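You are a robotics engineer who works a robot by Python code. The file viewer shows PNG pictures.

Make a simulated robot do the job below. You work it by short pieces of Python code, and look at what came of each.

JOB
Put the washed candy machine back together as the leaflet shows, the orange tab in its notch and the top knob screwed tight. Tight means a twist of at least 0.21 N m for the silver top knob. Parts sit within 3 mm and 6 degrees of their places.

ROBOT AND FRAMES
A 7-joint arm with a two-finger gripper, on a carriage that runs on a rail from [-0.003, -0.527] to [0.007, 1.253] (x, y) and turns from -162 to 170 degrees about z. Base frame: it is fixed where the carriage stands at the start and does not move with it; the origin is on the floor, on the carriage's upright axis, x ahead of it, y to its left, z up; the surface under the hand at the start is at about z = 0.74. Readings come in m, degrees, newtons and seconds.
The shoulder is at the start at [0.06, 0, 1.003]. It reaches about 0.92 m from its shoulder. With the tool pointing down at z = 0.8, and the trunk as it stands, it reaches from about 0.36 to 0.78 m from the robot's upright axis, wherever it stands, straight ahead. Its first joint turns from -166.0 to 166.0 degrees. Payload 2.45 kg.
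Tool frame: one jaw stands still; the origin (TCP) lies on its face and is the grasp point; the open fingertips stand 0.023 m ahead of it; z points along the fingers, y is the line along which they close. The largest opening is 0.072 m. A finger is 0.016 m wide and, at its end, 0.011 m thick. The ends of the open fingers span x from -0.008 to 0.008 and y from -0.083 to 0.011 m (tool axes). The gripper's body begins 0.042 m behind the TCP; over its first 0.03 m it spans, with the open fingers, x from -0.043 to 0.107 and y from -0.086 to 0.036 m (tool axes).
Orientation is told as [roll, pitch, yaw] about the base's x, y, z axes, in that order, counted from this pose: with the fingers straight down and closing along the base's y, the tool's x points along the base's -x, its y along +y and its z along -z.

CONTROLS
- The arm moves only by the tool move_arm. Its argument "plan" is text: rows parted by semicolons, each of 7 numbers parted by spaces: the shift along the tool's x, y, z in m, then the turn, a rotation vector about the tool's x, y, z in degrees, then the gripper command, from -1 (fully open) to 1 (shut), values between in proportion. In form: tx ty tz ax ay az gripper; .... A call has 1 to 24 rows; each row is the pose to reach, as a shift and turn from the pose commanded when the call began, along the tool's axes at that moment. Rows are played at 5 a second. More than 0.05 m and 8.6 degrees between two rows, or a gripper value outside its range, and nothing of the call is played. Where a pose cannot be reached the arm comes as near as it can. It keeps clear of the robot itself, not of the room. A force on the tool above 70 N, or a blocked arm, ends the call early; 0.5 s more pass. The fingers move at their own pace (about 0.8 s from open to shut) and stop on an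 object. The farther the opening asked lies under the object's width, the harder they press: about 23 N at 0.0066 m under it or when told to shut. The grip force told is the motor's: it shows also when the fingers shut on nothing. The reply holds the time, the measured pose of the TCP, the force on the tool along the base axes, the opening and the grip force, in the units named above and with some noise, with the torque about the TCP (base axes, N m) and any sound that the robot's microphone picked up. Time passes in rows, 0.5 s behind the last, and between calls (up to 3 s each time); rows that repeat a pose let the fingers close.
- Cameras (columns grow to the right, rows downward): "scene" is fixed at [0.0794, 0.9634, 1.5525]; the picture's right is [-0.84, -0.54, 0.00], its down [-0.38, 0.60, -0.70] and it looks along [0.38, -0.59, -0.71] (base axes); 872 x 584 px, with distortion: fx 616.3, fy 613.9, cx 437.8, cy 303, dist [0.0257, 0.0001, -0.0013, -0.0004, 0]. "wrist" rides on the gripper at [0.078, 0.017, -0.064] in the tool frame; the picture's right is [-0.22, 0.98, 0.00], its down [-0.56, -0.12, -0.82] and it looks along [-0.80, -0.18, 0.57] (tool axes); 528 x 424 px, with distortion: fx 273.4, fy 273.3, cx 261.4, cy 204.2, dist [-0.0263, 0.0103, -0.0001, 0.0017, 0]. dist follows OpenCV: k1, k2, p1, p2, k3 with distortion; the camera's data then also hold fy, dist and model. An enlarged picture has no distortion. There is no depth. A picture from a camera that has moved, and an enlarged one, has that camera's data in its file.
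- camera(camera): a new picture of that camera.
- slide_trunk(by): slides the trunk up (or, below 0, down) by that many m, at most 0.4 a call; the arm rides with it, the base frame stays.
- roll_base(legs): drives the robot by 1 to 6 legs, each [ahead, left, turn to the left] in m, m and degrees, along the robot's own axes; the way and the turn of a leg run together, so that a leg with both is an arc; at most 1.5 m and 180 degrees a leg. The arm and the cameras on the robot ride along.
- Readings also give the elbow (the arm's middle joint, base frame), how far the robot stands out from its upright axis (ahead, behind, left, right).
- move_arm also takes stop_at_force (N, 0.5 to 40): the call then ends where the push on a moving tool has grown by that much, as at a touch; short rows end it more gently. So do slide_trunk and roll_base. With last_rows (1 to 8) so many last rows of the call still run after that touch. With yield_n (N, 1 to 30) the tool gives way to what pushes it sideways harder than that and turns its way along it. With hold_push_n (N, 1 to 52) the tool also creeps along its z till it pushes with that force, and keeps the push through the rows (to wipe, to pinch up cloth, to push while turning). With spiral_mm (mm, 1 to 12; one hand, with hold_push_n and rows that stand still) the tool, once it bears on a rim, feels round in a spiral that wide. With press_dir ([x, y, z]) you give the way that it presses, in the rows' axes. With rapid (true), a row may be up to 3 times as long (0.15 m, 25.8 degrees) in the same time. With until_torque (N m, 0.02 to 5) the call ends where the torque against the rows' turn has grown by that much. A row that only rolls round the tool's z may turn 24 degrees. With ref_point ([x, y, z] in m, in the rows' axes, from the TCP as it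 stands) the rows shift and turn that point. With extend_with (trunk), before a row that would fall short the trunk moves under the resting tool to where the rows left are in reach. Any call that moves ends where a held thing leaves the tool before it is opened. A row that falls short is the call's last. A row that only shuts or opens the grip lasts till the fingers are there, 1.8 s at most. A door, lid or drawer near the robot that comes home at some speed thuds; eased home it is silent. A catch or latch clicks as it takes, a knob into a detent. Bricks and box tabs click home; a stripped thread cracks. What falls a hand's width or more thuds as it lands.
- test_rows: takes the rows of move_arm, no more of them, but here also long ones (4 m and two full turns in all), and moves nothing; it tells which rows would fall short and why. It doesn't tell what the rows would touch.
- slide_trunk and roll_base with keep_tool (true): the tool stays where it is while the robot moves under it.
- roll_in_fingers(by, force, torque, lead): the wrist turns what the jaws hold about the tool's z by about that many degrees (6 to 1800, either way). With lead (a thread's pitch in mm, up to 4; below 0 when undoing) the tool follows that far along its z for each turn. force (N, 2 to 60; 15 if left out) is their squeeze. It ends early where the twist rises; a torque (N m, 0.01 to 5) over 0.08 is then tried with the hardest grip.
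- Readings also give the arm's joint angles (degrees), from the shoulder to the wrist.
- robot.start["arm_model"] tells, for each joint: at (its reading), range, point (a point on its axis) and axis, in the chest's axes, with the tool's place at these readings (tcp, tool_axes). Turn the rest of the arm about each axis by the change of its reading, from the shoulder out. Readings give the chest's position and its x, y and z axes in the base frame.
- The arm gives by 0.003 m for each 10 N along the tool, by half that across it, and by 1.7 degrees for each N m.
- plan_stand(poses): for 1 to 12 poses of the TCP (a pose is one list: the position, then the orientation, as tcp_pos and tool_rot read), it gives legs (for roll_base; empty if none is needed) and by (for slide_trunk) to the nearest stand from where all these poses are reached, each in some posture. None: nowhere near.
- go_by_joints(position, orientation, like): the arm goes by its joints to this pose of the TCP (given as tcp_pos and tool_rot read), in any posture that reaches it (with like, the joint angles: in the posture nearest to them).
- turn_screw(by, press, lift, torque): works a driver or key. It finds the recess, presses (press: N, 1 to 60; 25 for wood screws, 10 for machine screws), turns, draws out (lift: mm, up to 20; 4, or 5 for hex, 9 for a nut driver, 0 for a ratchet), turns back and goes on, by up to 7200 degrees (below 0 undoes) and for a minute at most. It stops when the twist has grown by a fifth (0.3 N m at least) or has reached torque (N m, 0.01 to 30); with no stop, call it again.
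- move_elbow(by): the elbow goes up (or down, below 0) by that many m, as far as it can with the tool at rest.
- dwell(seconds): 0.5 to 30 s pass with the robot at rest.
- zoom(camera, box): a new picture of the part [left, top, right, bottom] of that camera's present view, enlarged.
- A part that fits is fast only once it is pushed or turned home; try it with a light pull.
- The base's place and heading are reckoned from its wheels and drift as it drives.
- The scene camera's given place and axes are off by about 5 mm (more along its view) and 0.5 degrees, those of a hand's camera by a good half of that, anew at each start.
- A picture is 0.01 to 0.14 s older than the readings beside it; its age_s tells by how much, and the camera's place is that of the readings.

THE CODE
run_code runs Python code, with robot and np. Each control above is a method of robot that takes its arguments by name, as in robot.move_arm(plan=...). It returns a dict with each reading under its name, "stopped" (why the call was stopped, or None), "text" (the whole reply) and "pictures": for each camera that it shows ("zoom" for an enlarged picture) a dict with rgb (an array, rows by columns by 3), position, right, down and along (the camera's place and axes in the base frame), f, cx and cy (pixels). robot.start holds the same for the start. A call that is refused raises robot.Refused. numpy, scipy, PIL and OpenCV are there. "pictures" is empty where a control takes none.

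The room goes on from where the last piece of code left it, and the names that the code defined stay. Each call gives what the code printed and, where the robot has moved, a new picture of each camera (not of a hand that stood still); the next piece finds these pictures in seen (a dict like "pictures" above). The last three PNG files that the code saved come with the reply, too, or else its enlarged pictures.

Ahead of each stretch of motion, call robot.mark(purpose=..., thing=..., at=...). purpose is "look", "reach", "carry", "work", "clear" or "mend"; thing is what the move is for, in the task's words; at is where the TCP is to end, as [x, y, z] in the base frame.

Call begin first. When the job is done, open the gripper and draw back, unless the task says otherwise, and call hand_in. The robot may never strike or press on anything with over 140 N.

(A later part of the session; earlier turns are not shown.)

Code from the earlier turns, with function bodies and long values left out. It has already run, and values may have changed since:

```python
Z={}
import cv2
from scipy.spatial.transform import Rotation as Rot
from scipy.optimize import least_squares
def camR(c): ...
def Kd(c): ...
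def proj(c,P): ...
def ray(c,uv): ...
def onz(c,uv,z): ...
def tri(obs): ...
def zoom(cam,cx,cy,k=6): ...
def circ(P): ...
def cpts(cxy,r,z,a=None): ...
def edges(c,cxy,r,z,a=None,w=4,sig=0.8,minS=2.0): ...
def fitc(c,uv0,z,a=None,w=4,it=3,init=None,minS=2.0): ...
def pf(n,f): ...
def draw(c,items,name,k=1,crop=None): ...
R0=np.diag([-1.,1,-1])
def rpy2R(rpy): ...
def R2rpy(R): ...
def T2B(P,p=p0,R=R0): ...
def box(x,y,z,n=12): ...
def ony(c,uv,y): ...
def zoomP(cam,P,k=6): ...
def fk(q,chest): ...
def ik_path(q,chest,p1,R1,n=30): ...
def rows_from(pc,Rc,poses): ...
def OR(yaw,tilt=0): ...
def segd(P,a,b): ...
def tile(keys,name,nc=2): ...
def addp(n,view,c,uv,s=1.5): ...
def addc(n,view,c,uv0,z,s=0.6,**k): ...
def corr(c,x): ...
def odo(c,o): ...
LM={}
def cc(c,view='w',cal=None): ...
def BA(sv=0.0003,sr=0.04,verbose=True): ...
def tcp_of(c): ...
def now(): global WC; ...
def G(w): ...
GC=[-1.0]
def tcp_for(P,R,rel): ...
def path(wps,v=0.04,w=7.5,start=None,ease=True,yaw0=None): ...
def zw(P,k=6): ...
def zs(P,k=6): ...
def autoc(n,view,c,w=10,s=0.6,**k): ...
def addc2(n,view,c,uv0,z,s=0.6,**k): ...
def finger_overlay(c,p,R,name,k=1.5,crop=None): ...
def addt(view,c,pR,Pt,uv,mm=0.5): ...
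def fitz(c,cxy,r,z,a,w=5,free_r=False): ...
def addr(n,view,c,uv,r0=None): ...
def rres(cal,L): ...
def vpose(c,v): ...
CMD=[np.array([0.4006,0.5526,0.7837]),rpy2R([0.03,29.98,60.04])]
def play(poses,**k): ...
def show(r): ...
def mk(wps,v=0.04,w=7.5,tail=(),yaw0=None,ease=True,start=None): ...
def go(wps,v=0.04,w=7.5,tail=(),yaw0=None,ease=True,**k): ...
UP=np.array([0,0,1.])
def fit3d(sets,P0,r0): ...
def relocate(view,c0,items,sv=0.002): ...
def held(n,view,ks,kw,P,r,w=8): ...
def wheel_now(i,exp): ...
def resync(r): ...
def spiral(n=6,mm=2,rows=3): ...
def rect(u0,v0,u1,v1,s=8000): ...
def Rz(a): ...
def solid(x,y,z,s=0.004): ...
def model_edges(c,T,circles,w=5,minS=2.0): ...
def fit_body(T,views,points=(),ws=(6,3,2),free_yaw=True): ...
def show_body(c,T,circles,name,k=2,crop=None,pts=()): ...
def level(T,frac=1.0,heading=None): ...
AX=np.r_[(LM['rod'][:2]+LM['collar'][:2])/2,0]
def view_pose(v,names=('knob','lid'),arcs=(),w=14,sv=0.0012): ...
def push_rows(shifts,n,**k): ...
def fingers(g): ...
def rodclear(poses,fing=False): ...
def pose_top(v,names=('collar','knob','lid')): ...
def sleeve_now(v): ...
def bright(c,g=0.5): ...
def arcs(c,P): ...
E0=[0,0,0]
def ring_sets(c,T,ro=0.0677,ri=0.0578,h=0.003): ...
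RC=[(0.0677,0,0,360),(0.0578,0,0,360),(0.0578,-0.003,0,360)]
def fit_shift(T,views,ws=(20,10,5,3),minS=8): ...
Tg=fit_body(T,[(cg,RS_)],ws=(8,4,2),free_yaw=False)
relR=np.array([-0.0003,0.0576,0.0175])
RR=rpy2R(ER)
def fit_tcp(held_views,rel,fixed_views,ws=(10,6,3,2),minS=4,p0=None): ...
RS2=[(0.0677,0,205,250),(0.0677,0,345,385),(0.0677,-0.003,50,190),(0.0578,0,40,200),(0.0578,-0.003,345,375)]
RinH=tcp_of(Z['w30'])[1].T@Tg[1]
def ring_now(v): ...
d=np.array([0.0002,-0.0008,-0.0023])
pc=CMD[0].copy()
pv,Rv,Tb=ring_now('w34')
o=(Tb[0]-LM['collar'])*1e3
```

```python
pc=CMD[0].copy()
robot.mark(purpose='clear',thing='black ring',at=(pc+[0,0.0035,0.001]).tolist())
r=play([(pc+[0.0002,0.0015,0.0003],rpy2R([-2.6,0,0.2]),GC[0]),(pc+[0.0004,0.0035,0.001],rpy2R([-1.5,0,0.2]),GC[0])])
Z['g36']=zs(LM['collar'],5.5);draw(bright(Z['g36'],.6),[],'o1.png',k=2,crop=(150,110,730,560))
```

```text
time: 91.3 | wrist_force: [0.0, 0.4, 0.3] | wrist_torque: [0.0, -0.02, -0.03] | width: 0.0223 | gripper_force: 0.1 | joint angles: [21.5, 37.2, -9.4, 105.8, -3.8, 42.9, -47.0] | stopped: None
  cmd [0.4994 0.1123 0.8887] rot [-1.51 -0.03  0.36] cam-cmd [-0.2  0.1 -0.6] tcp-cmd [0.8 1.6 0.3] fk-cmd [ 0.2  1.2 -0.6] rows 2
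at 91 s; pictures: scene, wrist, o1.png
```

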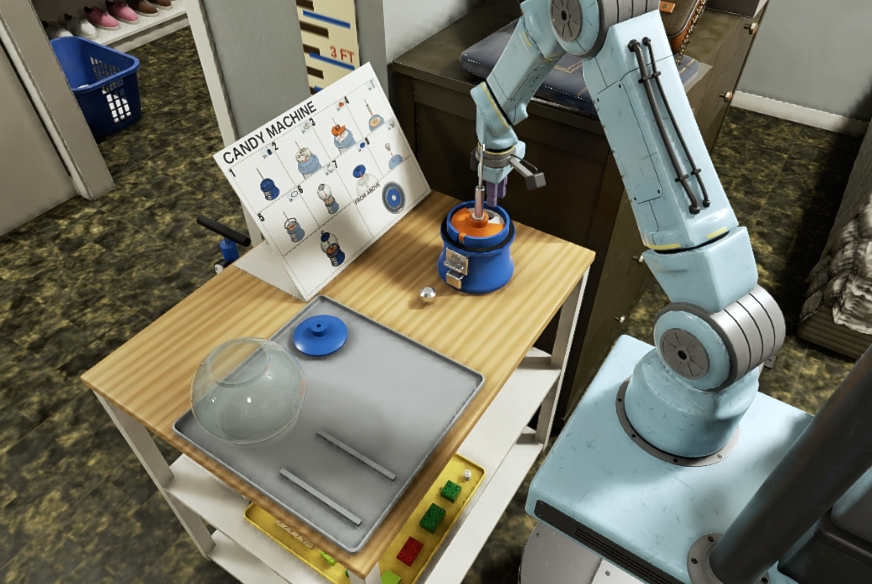

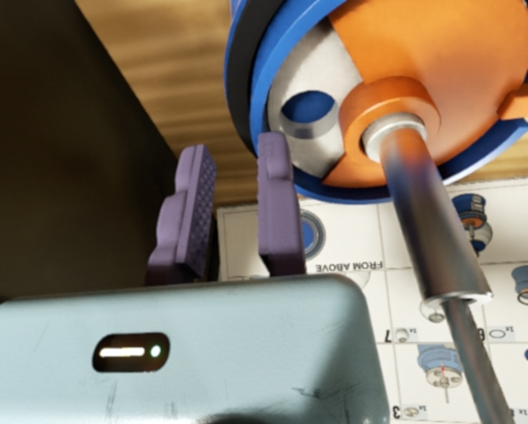

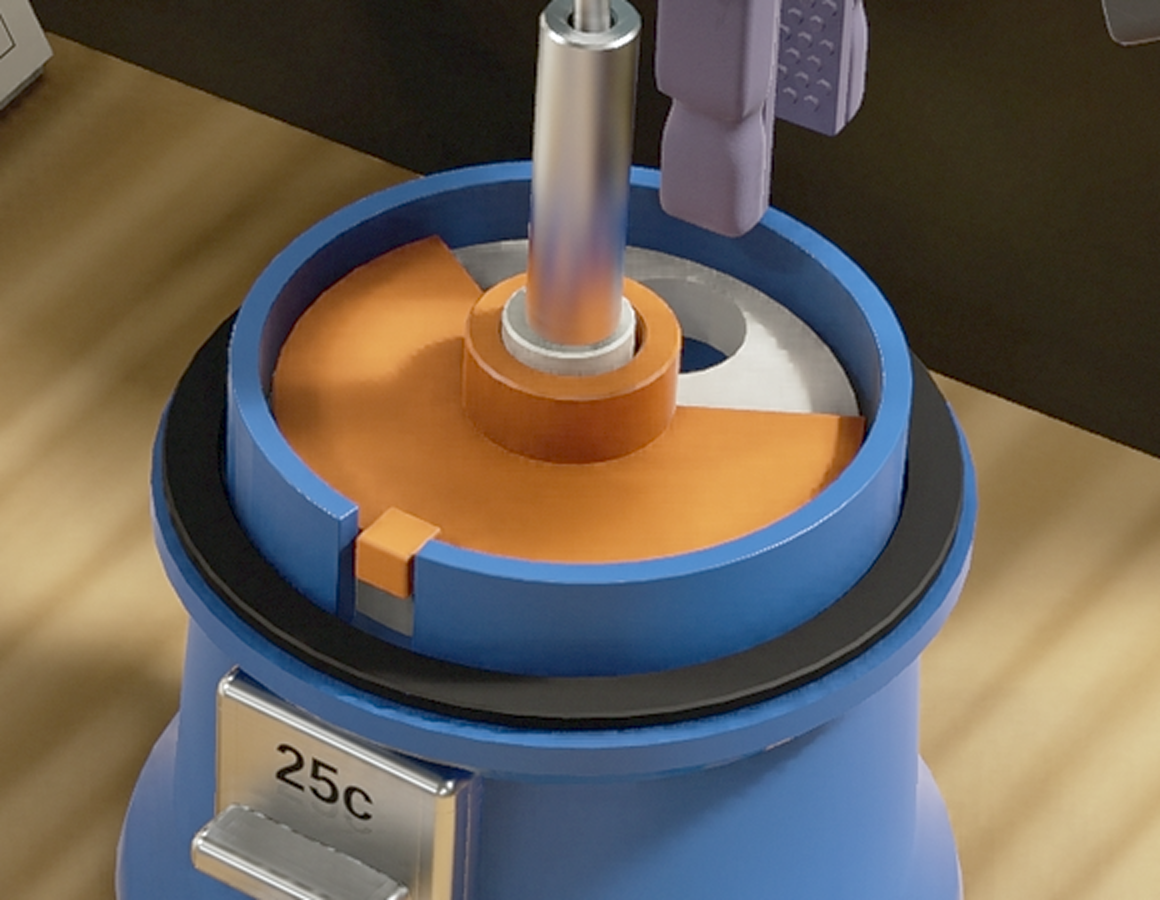

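```python
Trs=fit_body((AX+0.843*UP,np.eye(3)),[(bright(cc(Z['g36'],'S'),.6),[(0.0677,0,-8,25),(0.0677,-0.003,45,190),(0.0677,0,212,245),(0.0578,0,40,195)])],ws=(4,3,2),free_yaw=False)
Z['gl']=zs([0.625,0.64,0.86],6);cgl=cc(Z['gl'],'S');c1=cc(Z['w1_globe'],'w1')
def clahe(c,clip=3):
    d=dict(c);lab=cv2.cvtColor(c['rgb'],cv2.COLOR_RGB2LAB);lab[...,0]=cv2.createCLAHE(clip,(4,4)).apply(lab[...,0]);d['rgb']=cv2.cvtColor(lab,cv2.COLOR_LAB2RGB);return d
print(tri([(cc(Z['globe'],'S'),(390,152)),(c1,(367,316))]))
draw(clahe(cgl),[],'o1.png',k=2.5,crop=(200,110,680,480));draw(clahe(c1),[],'o2.png',k=4,crop=(220,210,510,400))
```

```text
body [0.5031 0.1621 0.8414] axis lean deg [-0.13  0.16] heading 0.0 med px 0.23
(array([0.6094, 0.6514, 0.882 ]), array([0.001, 0.001]))
at 91 s; pictures: o1.png, o2.png
```

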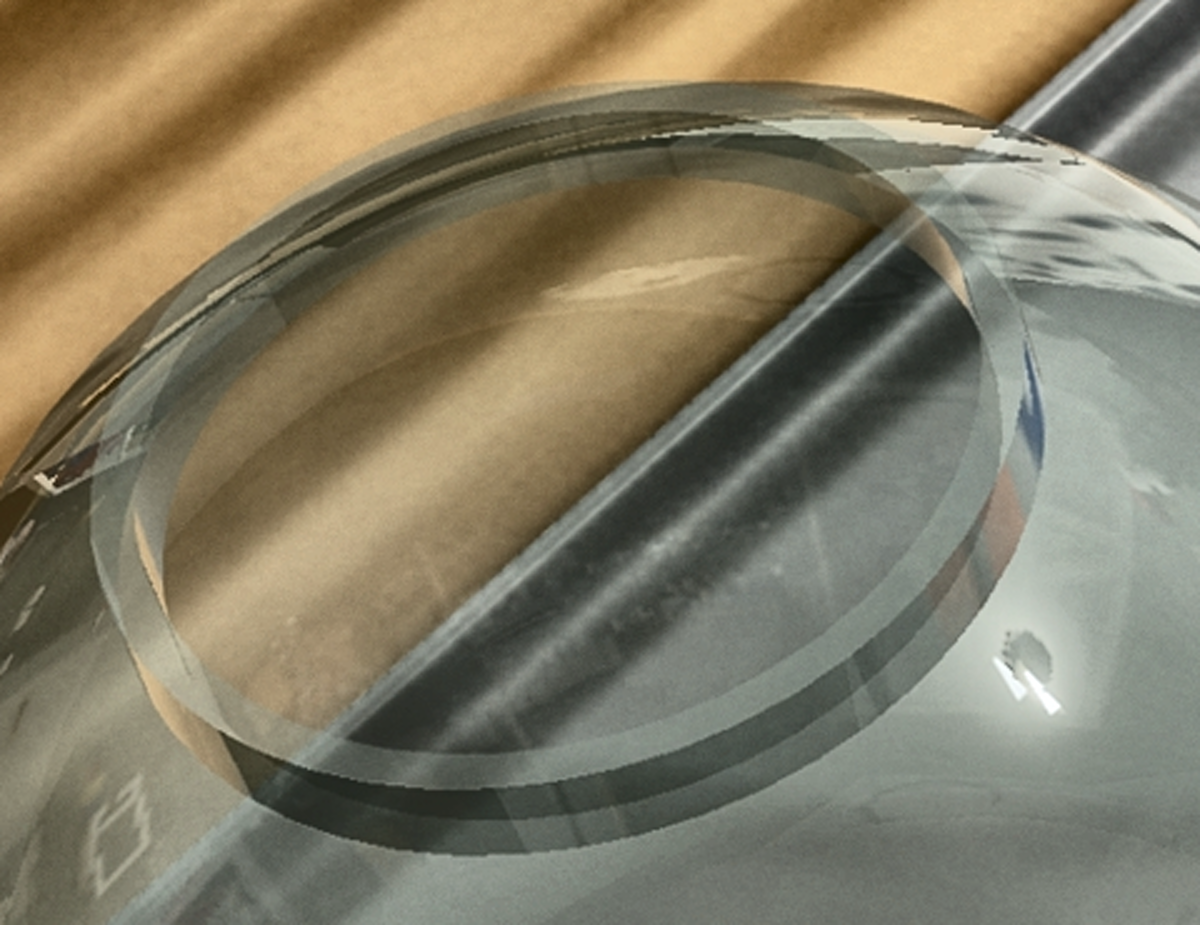

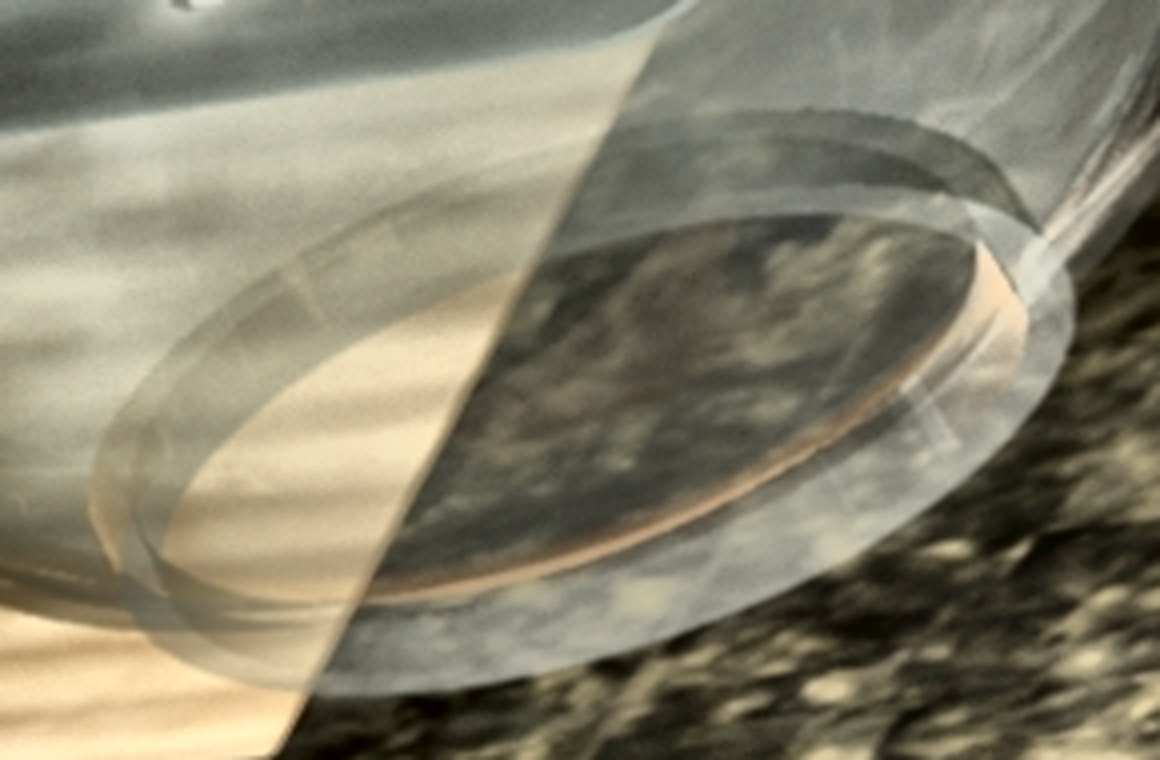

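```python
sp=lambda P:np.array(P)/2.5+[200-.3,110-.3];wp=lambda P:np.array(P)/4+[220-.4,210-.4]
c27=cc(Z['w27g']);c27=dict(c27);c27['position']=c27['position']-np.array([0.0008,0.00204,-0.00025]);c11=cc(Z['w11g'],'w11')
D=[(cgl,sp([(91,510),(128,647),(220,731),(460,788),(650,762),(850,655),(975,530),(1026,345),(600,86),(420,130),(270,207)]),2,3),
   (cgl,sp([(135,513),(350,739),(500,752),(680,708),(880,592),(950,490),(980,340),(640,112)]),2,4),
   (cgl,sp([(250,802),(470,856),(700,814),(870,724),(1000,575),(1044,440)]),5,3),
   (c1,wp([(1075,310),(1020,430),(850,565),(600,660),(380,696),(200,668),(880,183)]),2,3),
   (c1,wp([(820,214),(620,245),(400,322),(230,435),(975,240),(1028,320)]),2,4),
   (c1,wp([(790,108),(950,142),(1030,220),(620,130),(380,210),(180,345),(90,490)]),5,3),
   (c27,np.array([(185,70),(300,42),(420,34),(520,52),(580,90)])/2,6,7),
   (c27,np.array([(420,39),(520,62),(576,120),(540,175),(470,210)])/2,6,8),
   (c11,np.array([(895,30),(887,110),(855,185),(810,240),(770,268)])-[528,0],6,7),
   (c11,np.array([(875,30),(868,105),(840,175)])-[528,0],6,8)]
x=np.array([0.61,0.65,0.882,0.042,0.038,0.872,0.7445,0.062,0.058])
f=lambda x:np.r_[np.concatenate([np.hypot(*(onz(c,e,x[iz])[:,:2]-x[:2]).T)-x[ir] for c,e,iz,ir in D]),(x[6]-0.7443)]
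s=least_squares(f,x,x_scale=0.001,loss='soft_l1',f_scale=0.0003);GL=s.x;print(GL,(s.fun*1e3).round(1))
cg=cc(Z['globe'],'S')
draw(cg,[cpts(GL,GL[3],GL[2]),cpts(GL,GL[7],GL[6]),cpts(GL,0.083,0.815)],'o1.png',k=1.5)
draw(c27,[cpts(GL,GL[3],GL[2]),cpts(GL,GL[7],GL[6]),cpts(GL,0.083,0.815),cpts(GL,GL[7],GL[6]+0.022)],'o2.png',k=2)
```

```text
[0.6107 0.65   0.8846 0.0429 0.0388 0.8747 0.7437 0.0615 0.0583] [ 0.2  0.4  0.2 -0.2  0.2 -0.3  0.2 -0.2 -0.5 -0.4  0.4  0.3 -0.1 -0.1 -0.6  0.5 -0.1 -0.3 -0.2  0.5  0.1 -0.3 -0.1 -0.5 -0.3 -0.2  0.1  1.2  0.
 -0.  -0.5  0.5  0.1 -0.7 -0.   0.4  0.6  0.1  0.3 -0.6  0.2  0.1  0.4 -0.3 -0.1 -1.6 -1.7 -0.8 -0.8 -0.5  0.5 -0.3  0.1 -0.4 -2.6  0.7  1.2  0.7
  0.8  1.2 -0.1  0.6  0.6 -0.6]
at 91 s; pictures: o1.png, o2.png
```

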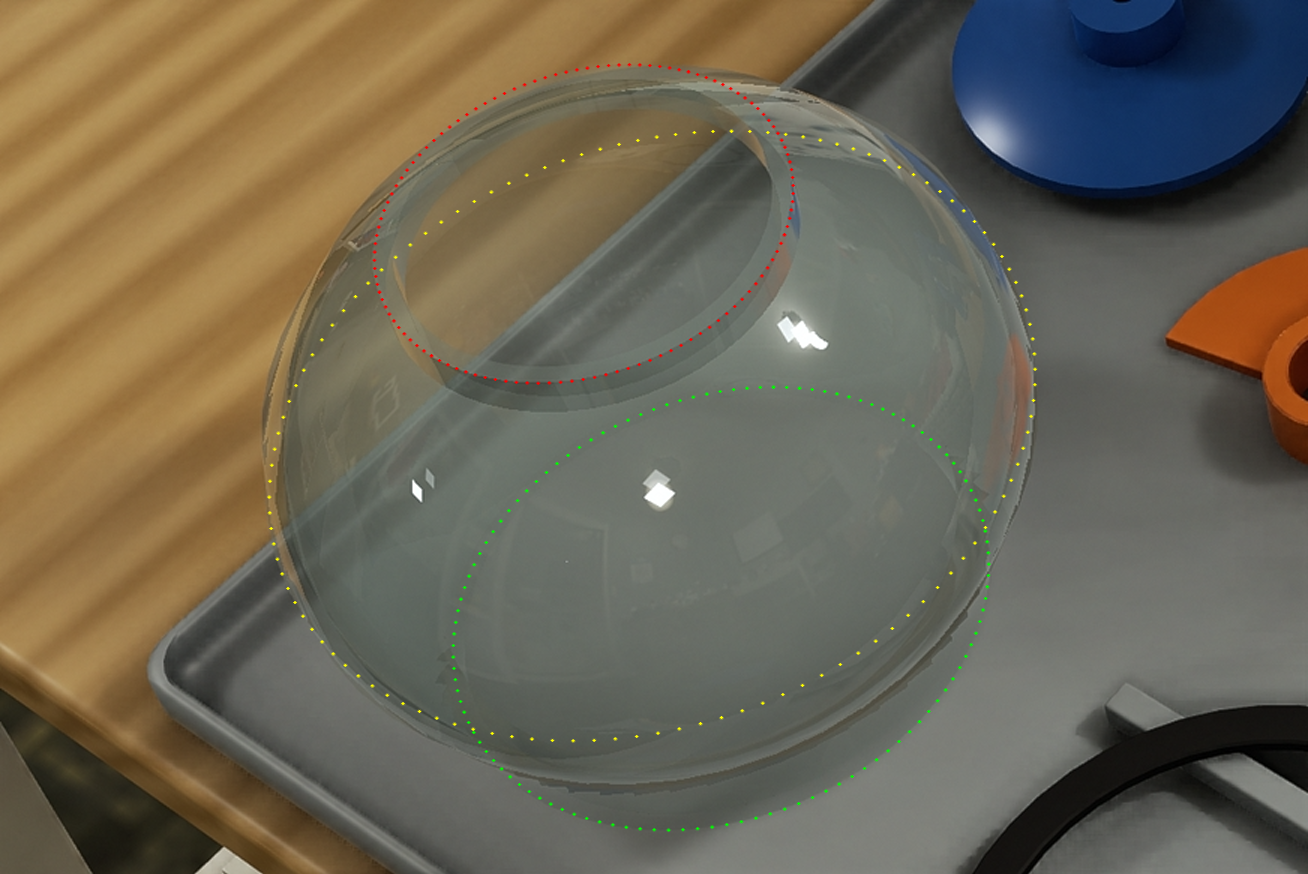

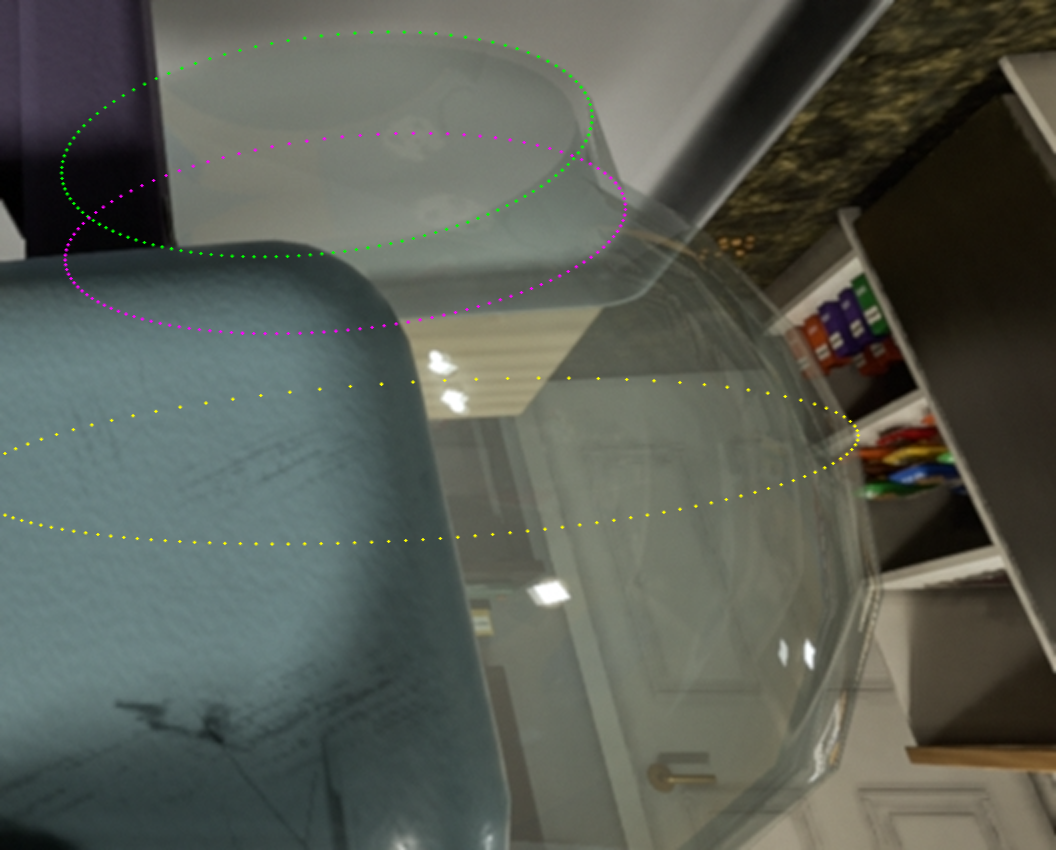

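```python
pc=CMD[0].copy()
pgl=np.array([GL[0],GL[1]-GL[4]+0.0008+0.0006,GL[2]-0.009+0.023])
poses=mk([(pc+[0.003,-0.006,0.05],E0,G(0.022)),(np.array([0.538,0.125,1.0]),E0,G(0.022)),(np.array([0.565,0.25,1.015]),E0,G(0.022)),(np.array([0.605,0.56,0.965]),E0,G(0.022)),(pgl+[0,0.005,0.024],E0,G(0.022))],v=0.042)
print(rodclear(poses),rodclear(poses,True))
robot.mark(purpose='reach',thing='clear globe',at=pgl.tolist())
r=play(poses)
Z['w37']=zoom('wrist',340,140,1.5);Z['g37']=zs([GL[0],GL[1],0.87],5);Z['b37']=zoom('scene',478,215,6)
draw(clahe(Z['w37']),[],'o1.png',k=2);tile(['g37'],'t2.png',1);tile(['b37'],'t3.png',1)
```

```text
[ 12.  20.  14.  30.  42.  50.  55.  74. 105. 141. 180. 219. 259. 299. 337. 364. 374.] [ 41.  44.  39.  36.  41.  49.  76. 112. 151. 191. 231. 271. 312. 352. 390. 417. 427.]
time: 95.1 | wrist_force: [-0.6, -0.4, -0.3] | wrist_torque: [-0.03, 0.02, 0.0] | width: 0.0223 | gripper_force: 0.1 | joint angles: [-28.6, 46.2, -4.8, 78.5, -13.5, 65.4, 4.4] | stopped: None
  cmd [0.6107 0.6175 0.9226] rot [-0.03  0.29 -0.16] cam-cmd [-0.6  0.5 -0.4] tcp-cmd [ 0.2  2.  -0.9] fk-cmd [-0.3  0.8 -0.7] rows 17
at 95 s; pictures: scene, wrist, o1.png, t2.png, t3.png
```

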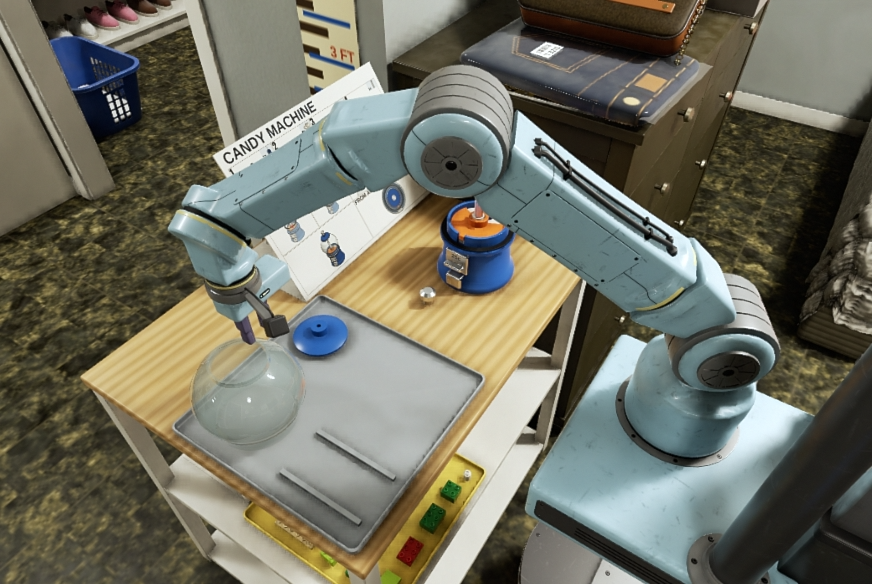

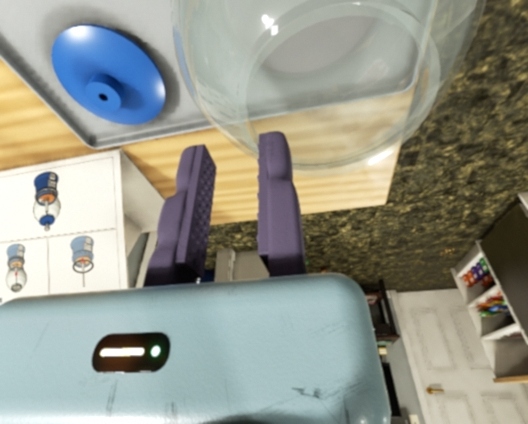

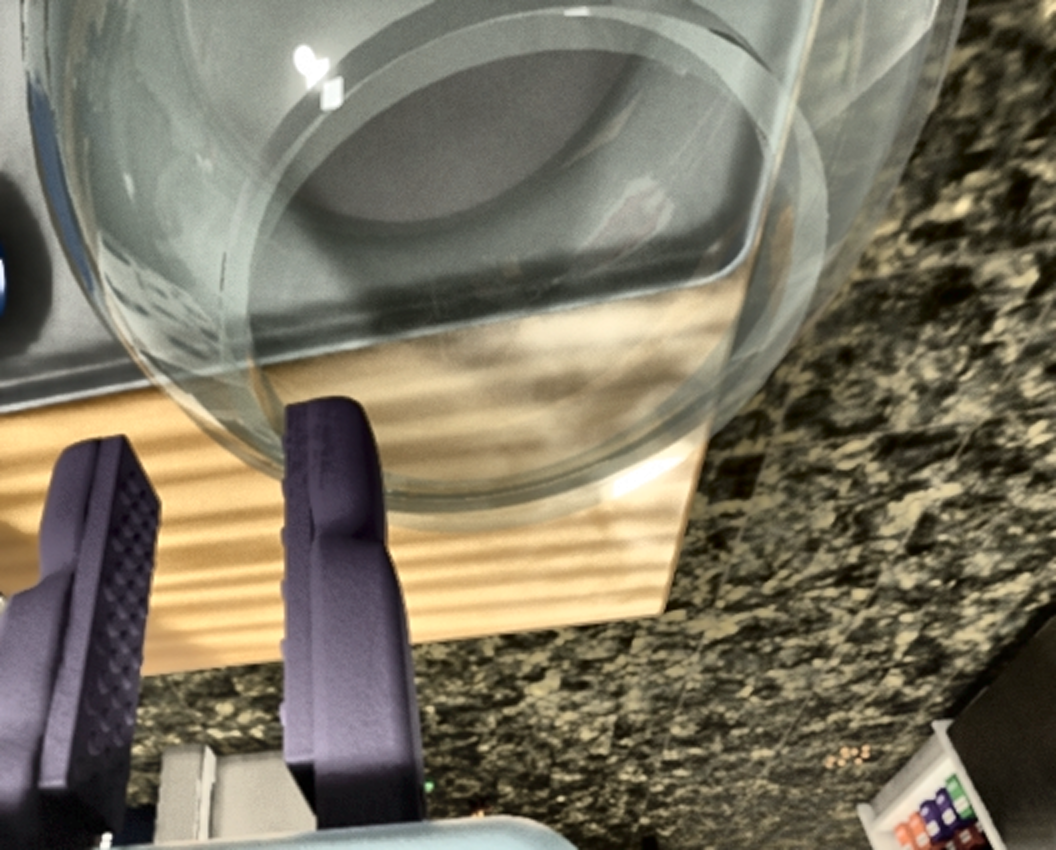

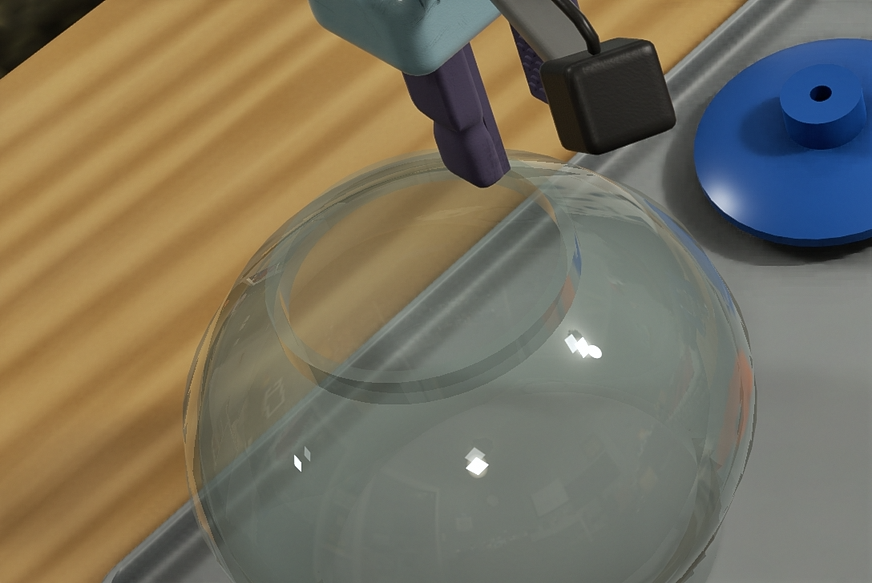

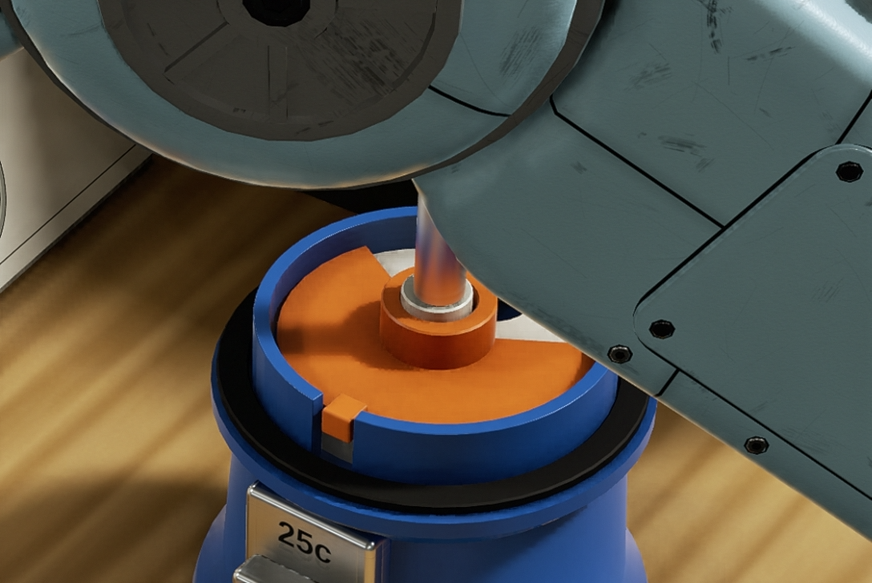

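```python
c=cc(Z['w37']);h=lambda P:np.array(P)/2-.25
D2=[(c,h([(570,6),(430,42),(350,86),(250,198),(220,290),(450,531),(560,521),(760,388),(826,230),(800,115),(700,30)]),0,GL[3]),(c,h([(580,49),(450,73),(340,142),(275,225),(248,320),(680,68),(760,135)]),0,GL[4]),(c,h([(410,222),(500,196),(580,128),(320,203)]),-0.1404,0.058)]
s=least_squares(lambda x:np.concatenate([np.hypot(*(onz(c,e,x[2]+dz)[:,:2]-x[:2]).T)-rr for c,e,dz,rr in D2]),GL[:3],x_scale=.001,loss='soft_l1',f_scale=0.0003);print(s.x,(s.fun*1e3).round(1))
pc_,Rc_=tcp_of(WC);pv=pc_-(s.x-GL[:3]);print(pv,CMD[0])
Z['w37l']=zw(LM['lid'],6);f=fitc(cc(Z['w37l']),None,LM['lid'][2],init=(LM['lid'][:2],0.00365),w=14);pf('lid',f);print(LM['lid'])
```

```text
[0.6105 0.6503 0.8848] [ 0.1  0.   0.4  0.4 -0.  -0.8  0.7  0.  -0.2 -0.2 -0.2  0.1  0.3  0.2 -0.  -0.4  0.2 -0.2  1.   1.3  0.6 -0.2]
[0.6103 0.6177 0.9218] [0.6107 0.6175 0.9226]
lid            c=[0.6325 0.4738] d=7.37mm z=0.7788 rms=0.01 n=120
[0.6329 0.4734 0.7788]
at 95 s; pictures: 338_zoom.png
```

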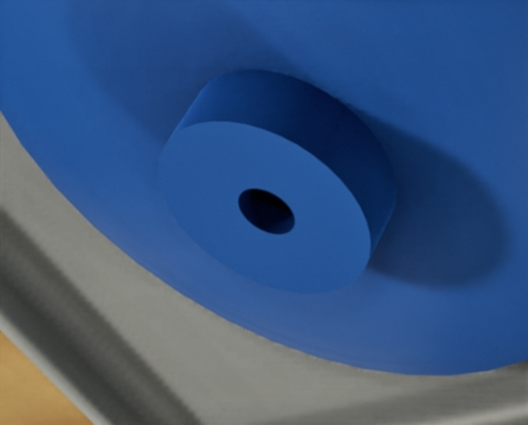

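```python
CMD[:]=[pv,Rc_]
r=go([(pgl+[0,0.002,0.007],E0,G(0.018)),(pgl,E0,G(0.016))],v=0.007,stop_at_force=4)
Z['w38']=zoom('wrist',340,160,1.5);c=clahe(cc(Z['w38']))
GC_=[(GL[3],0,0,360),(GL[4],0,0,360),(GL[3],-0.01,100,260),(0.058,-0.1404,0,360)]
Tq=fit_shift((GL[:3],np.eye(3)),[(c,[(GL[3],0,-40,240),(GL[4],0,140,260)])],ws=(6,4,3),minS=3)
pc_,Rc_=tcp_of(WC);print('rim centre in tool',Rc_.T@(Tq[0]-pc_))
show_body(c,Tq,GC_,'o1.png')
```

```text
time: 96.6 | wrist_force: [-0.9, -0.5, 1.1] | wrist_torque: [-0.01, -0.01, -0.01] | width: 0.0163 | gripper_force: 0.0 | joint angles: [-27.9, 47.5, -4.5, 80.4, -12.0, 60.8, 5.1] | stopped: None
  cmd [0.6107 0.6125 0.8986] rot [ 0.26 -0.21 -0.04] cam-cmd [ 1.6  1.6 -0.7] tcp-cmd [1.2 0.9 0.2] fk-cmd [ 1. -0. -0.] rows 6
shift fit [0.6119 0.6521 0.8828] med px 0.29
rim centre in tool [0.0005 0.0379 0.0153]
at 97 s; pictures: scene, wrist, o1.png
```

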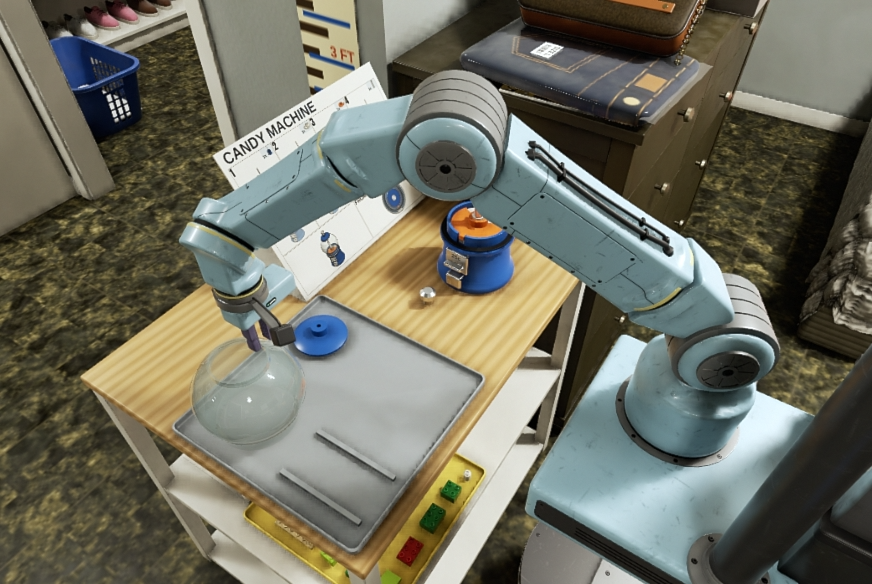

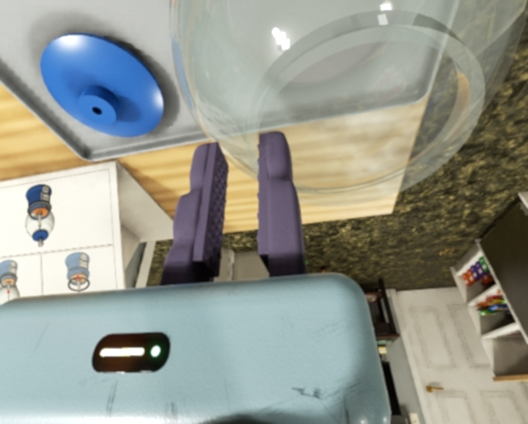

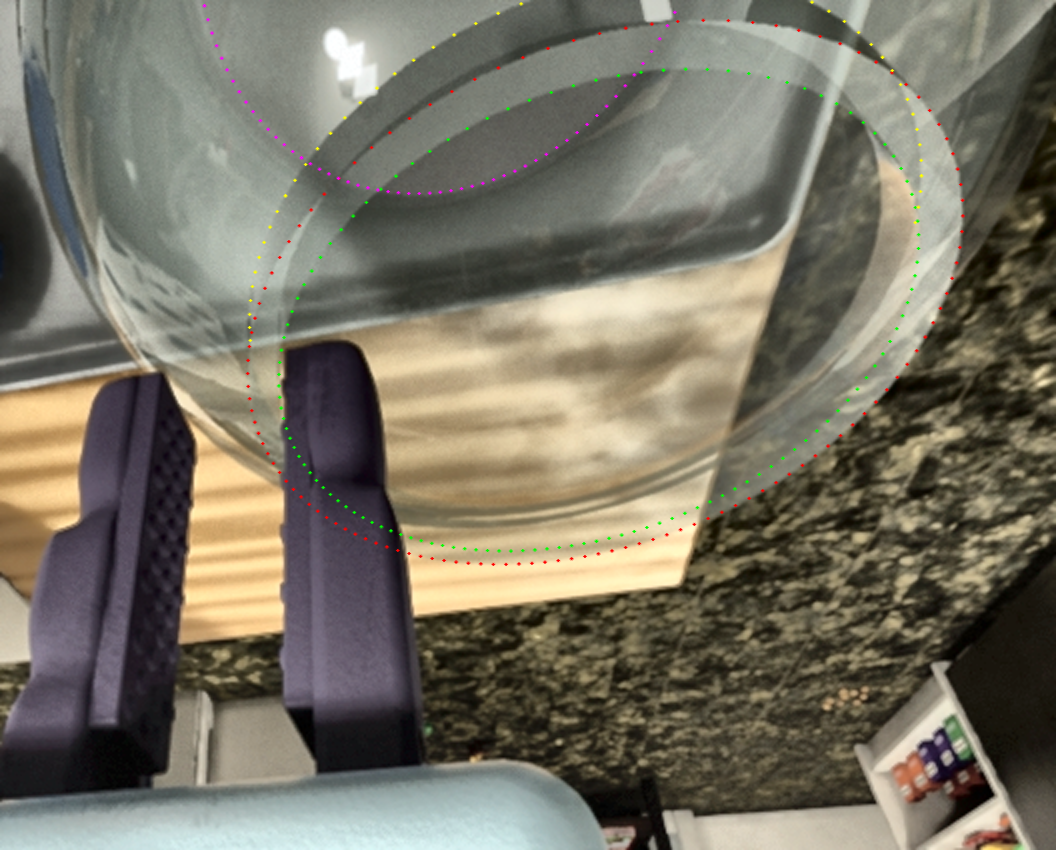

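```python
pc=CMD[0]-0.0013*UP
r=play([(pc,R0,G(0.012)),(pc,R0,1.0)])
robot.mark(purpose='carry',thing='clear globe',at=[AX[0],AX[1]-0.038,0.997])
r=play([(pc+d*UP,R0,1) for d in(0.002,0.007,0.016,0.025,0.03)])
Z['w39']=zoom('wrist',340,160,1.5);c=clahe(cc(Z['w39']));pc_,Rc_=tcp_of(WC)
T=(pc_+Rc_@[0.0005,0.038,0.014],np.eye(3))
show_body(c,T,GC_,'o1.png');Z['g39']=zs([GL[0],GL[1],0.85],4);show_body(cc(Z['g39'],'S'),T,GC_,'o2.png',k=1.3)
```

```text
time: 97.6 | wrist_force: [-0.8, 0.5, -0.6] | wrist_torque: [-0.17, 0.02, 0.06] | width: 0.0072 | gripper_force: 23.0 | joint angles: [-28.0, 47.8, -4.6, 80.3, -12.1, 60.8, 5.2] | stopped: None
  cmd [0.6107 0.6125 0.8973] rot [ 0.04 -0.13 -0.03] cam-cmd [ 1.2 -0.9  0.7] tcp-cmd [ 1.7 -0.2 -0.6] fk-cmd [ 1.  -0.1 -1.4] rows 2
time: 99.0 | wrist_force: [-0.7, 0.2, -2.7] | wrist_torque: [-0.11, -0.01, -0.01] | width: 0.0069 | gripper_force: 23.2 | joint angles: [-28.1, 45.4, -4.8, 79.2, -13.5, 64.9, 4.1] | stopped: None
  cmd [0.6107 0.6125 0.9273] rot [ 0.04 -0.09 -0.04] cam-cmd [-0.4  1.  -0.8] tcp-cmd [-0.2  0.4 -0.8] fk-cmd [ 0.7 -0.1 -0.6] rows 5
at 99 s; pictures: scene, wrist, o1.png, o2.png
```

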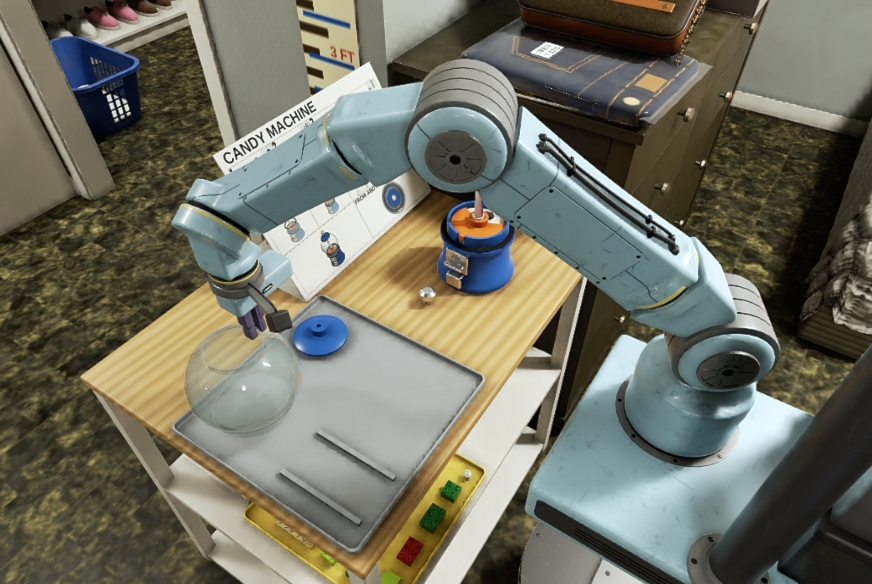

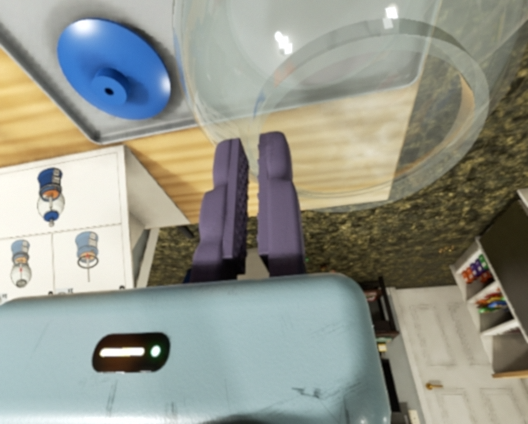

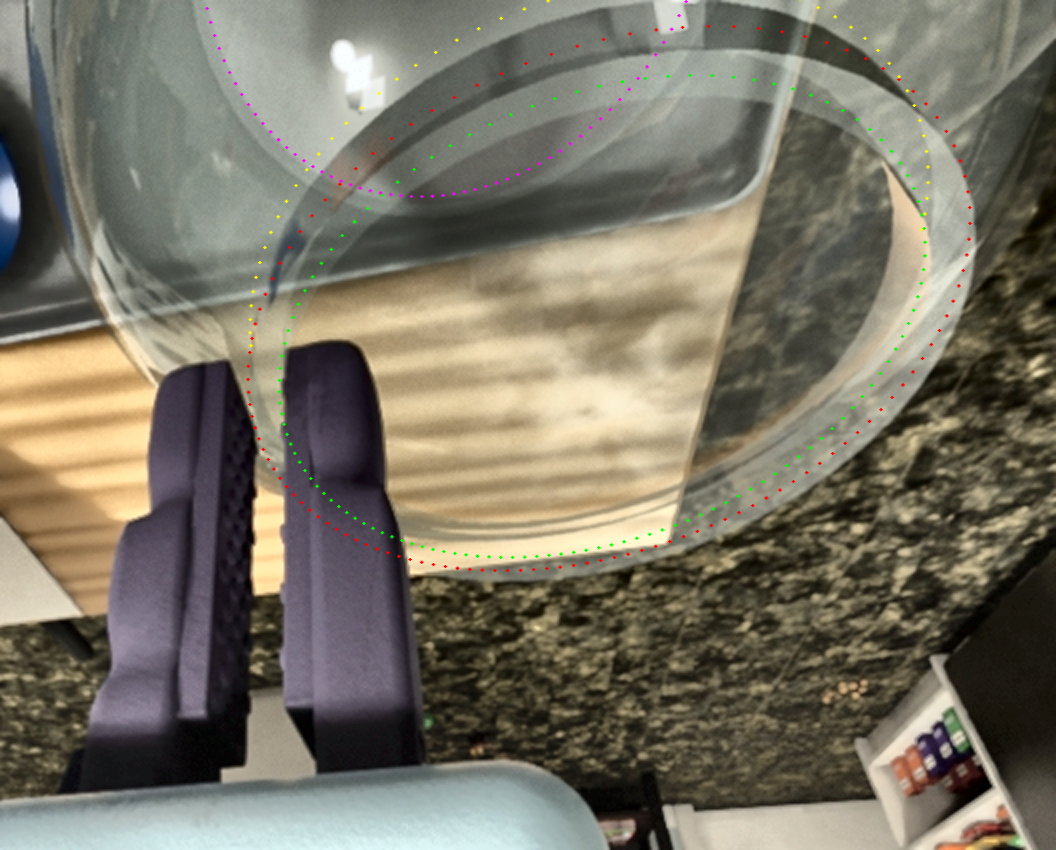

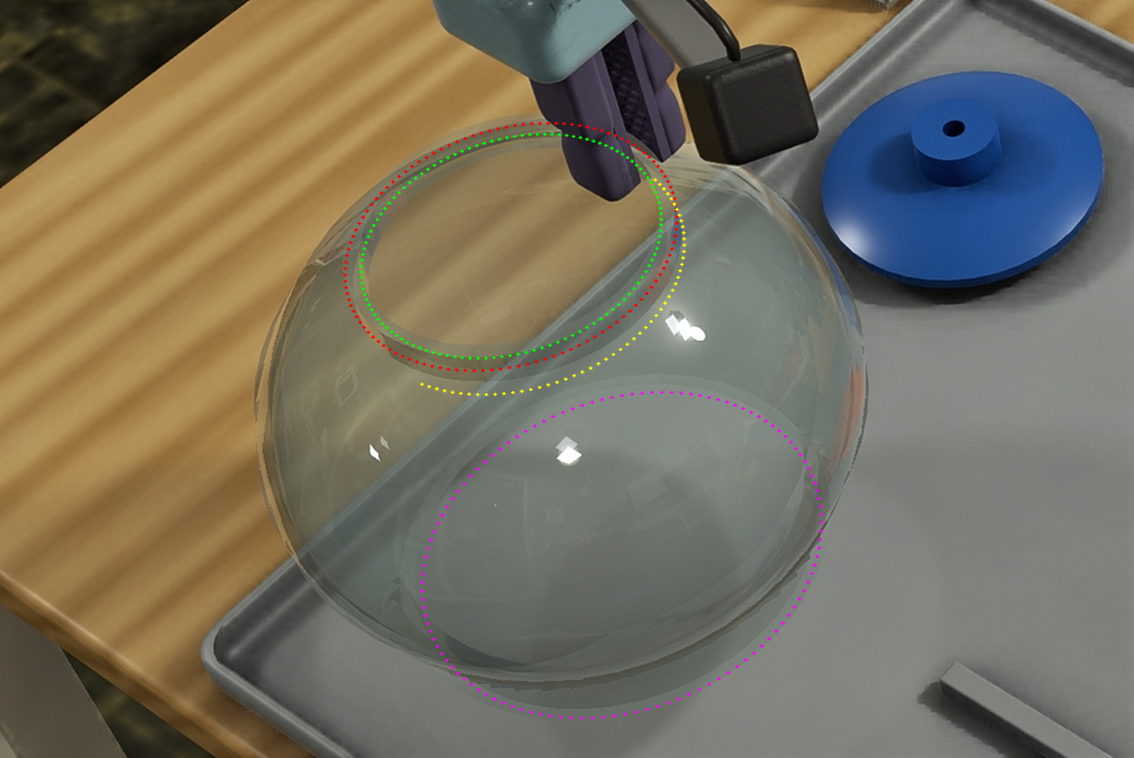

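```python
def fit_pts(T,D):
    def un(x): return T[0]+x[:3],Rot.from_rotvec([x[3],x[4],0]).as_matrix()@T[1]
    def f(x):
        p,R=un(x);n=R[:,2];out=[]
        for c,e,dz,rr in D:
            C=p+dz*n;v=ray(c,e);t=((C-c['position'])@n)/(v@n);out.append(np.linalg.norm(c['position']+v*t[:,None]-C,axis=1)-rr)
        return np.concatenate(out)
    s=least_squares(f,np.zeros(5),x_scale=[.001]*3+[.01]*2,loss='soft_l1',f_scale=0.0003);T=un(s.x)
    print('pts fit',T[0],np.degrees(T[1][:2,2]).round(2),(s.fun*1e3).round(1));return T
Tq=fit_pts(T,[(c,h([(700,50),(550,70),(420,130),(850,82),(940,155),(975,250),(940,380),(800,490),(510,581)]),0,GL[3]),(c,h([(710,96),(560,118),(830,122),(900,185),(930,260)]),0,GL[4]),(c,h([(430,201),(520,180),(620,110)]),-0.1404,0.058)])
GW=[(GL[3],0,-40,240),(GL[4],0,100,200),(GL[3],-0.01,110,200),(0.058,-0.1404,-70,40)]
Tq=fit_body(Tq,[(c,GW)],ws=(3,2),free_yaw=False)
relG=(Rc_.T@(Tq[0]-pc_),Rc_.T@Tq[1]);print(relG[0])
show_body(c,Tq,GC_,'o1.png');show_body(clahe(cc(Z['g39'],'S')),Tq,GC_+[(0.062,-0.1404,0,360)],'o2.png',k=2,crop=(180,60,690,583))
draw(clahe(zoom('wrist',255,165,6)),[],'o3.png',k=1.5)
```

```text
pts fit [0.6106 0.6511 0.9144] [ 0.07 -0.61] [-0.2  0.3  0.4 -0.6 -0.6  0.3  2.4 -0.4 -0.1  0.  -0.3  0.2 -0.1  0.4  0.1 -0.  -0.1]
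body [0.611  0.6518 0.9141] axis lean deg [-0.18 -0.42] heading 0.0 med px 0.25
[-0.0007  0.0382  0.0124]
at 99 s; pictures: o1.png, o2.png, o3.png
```

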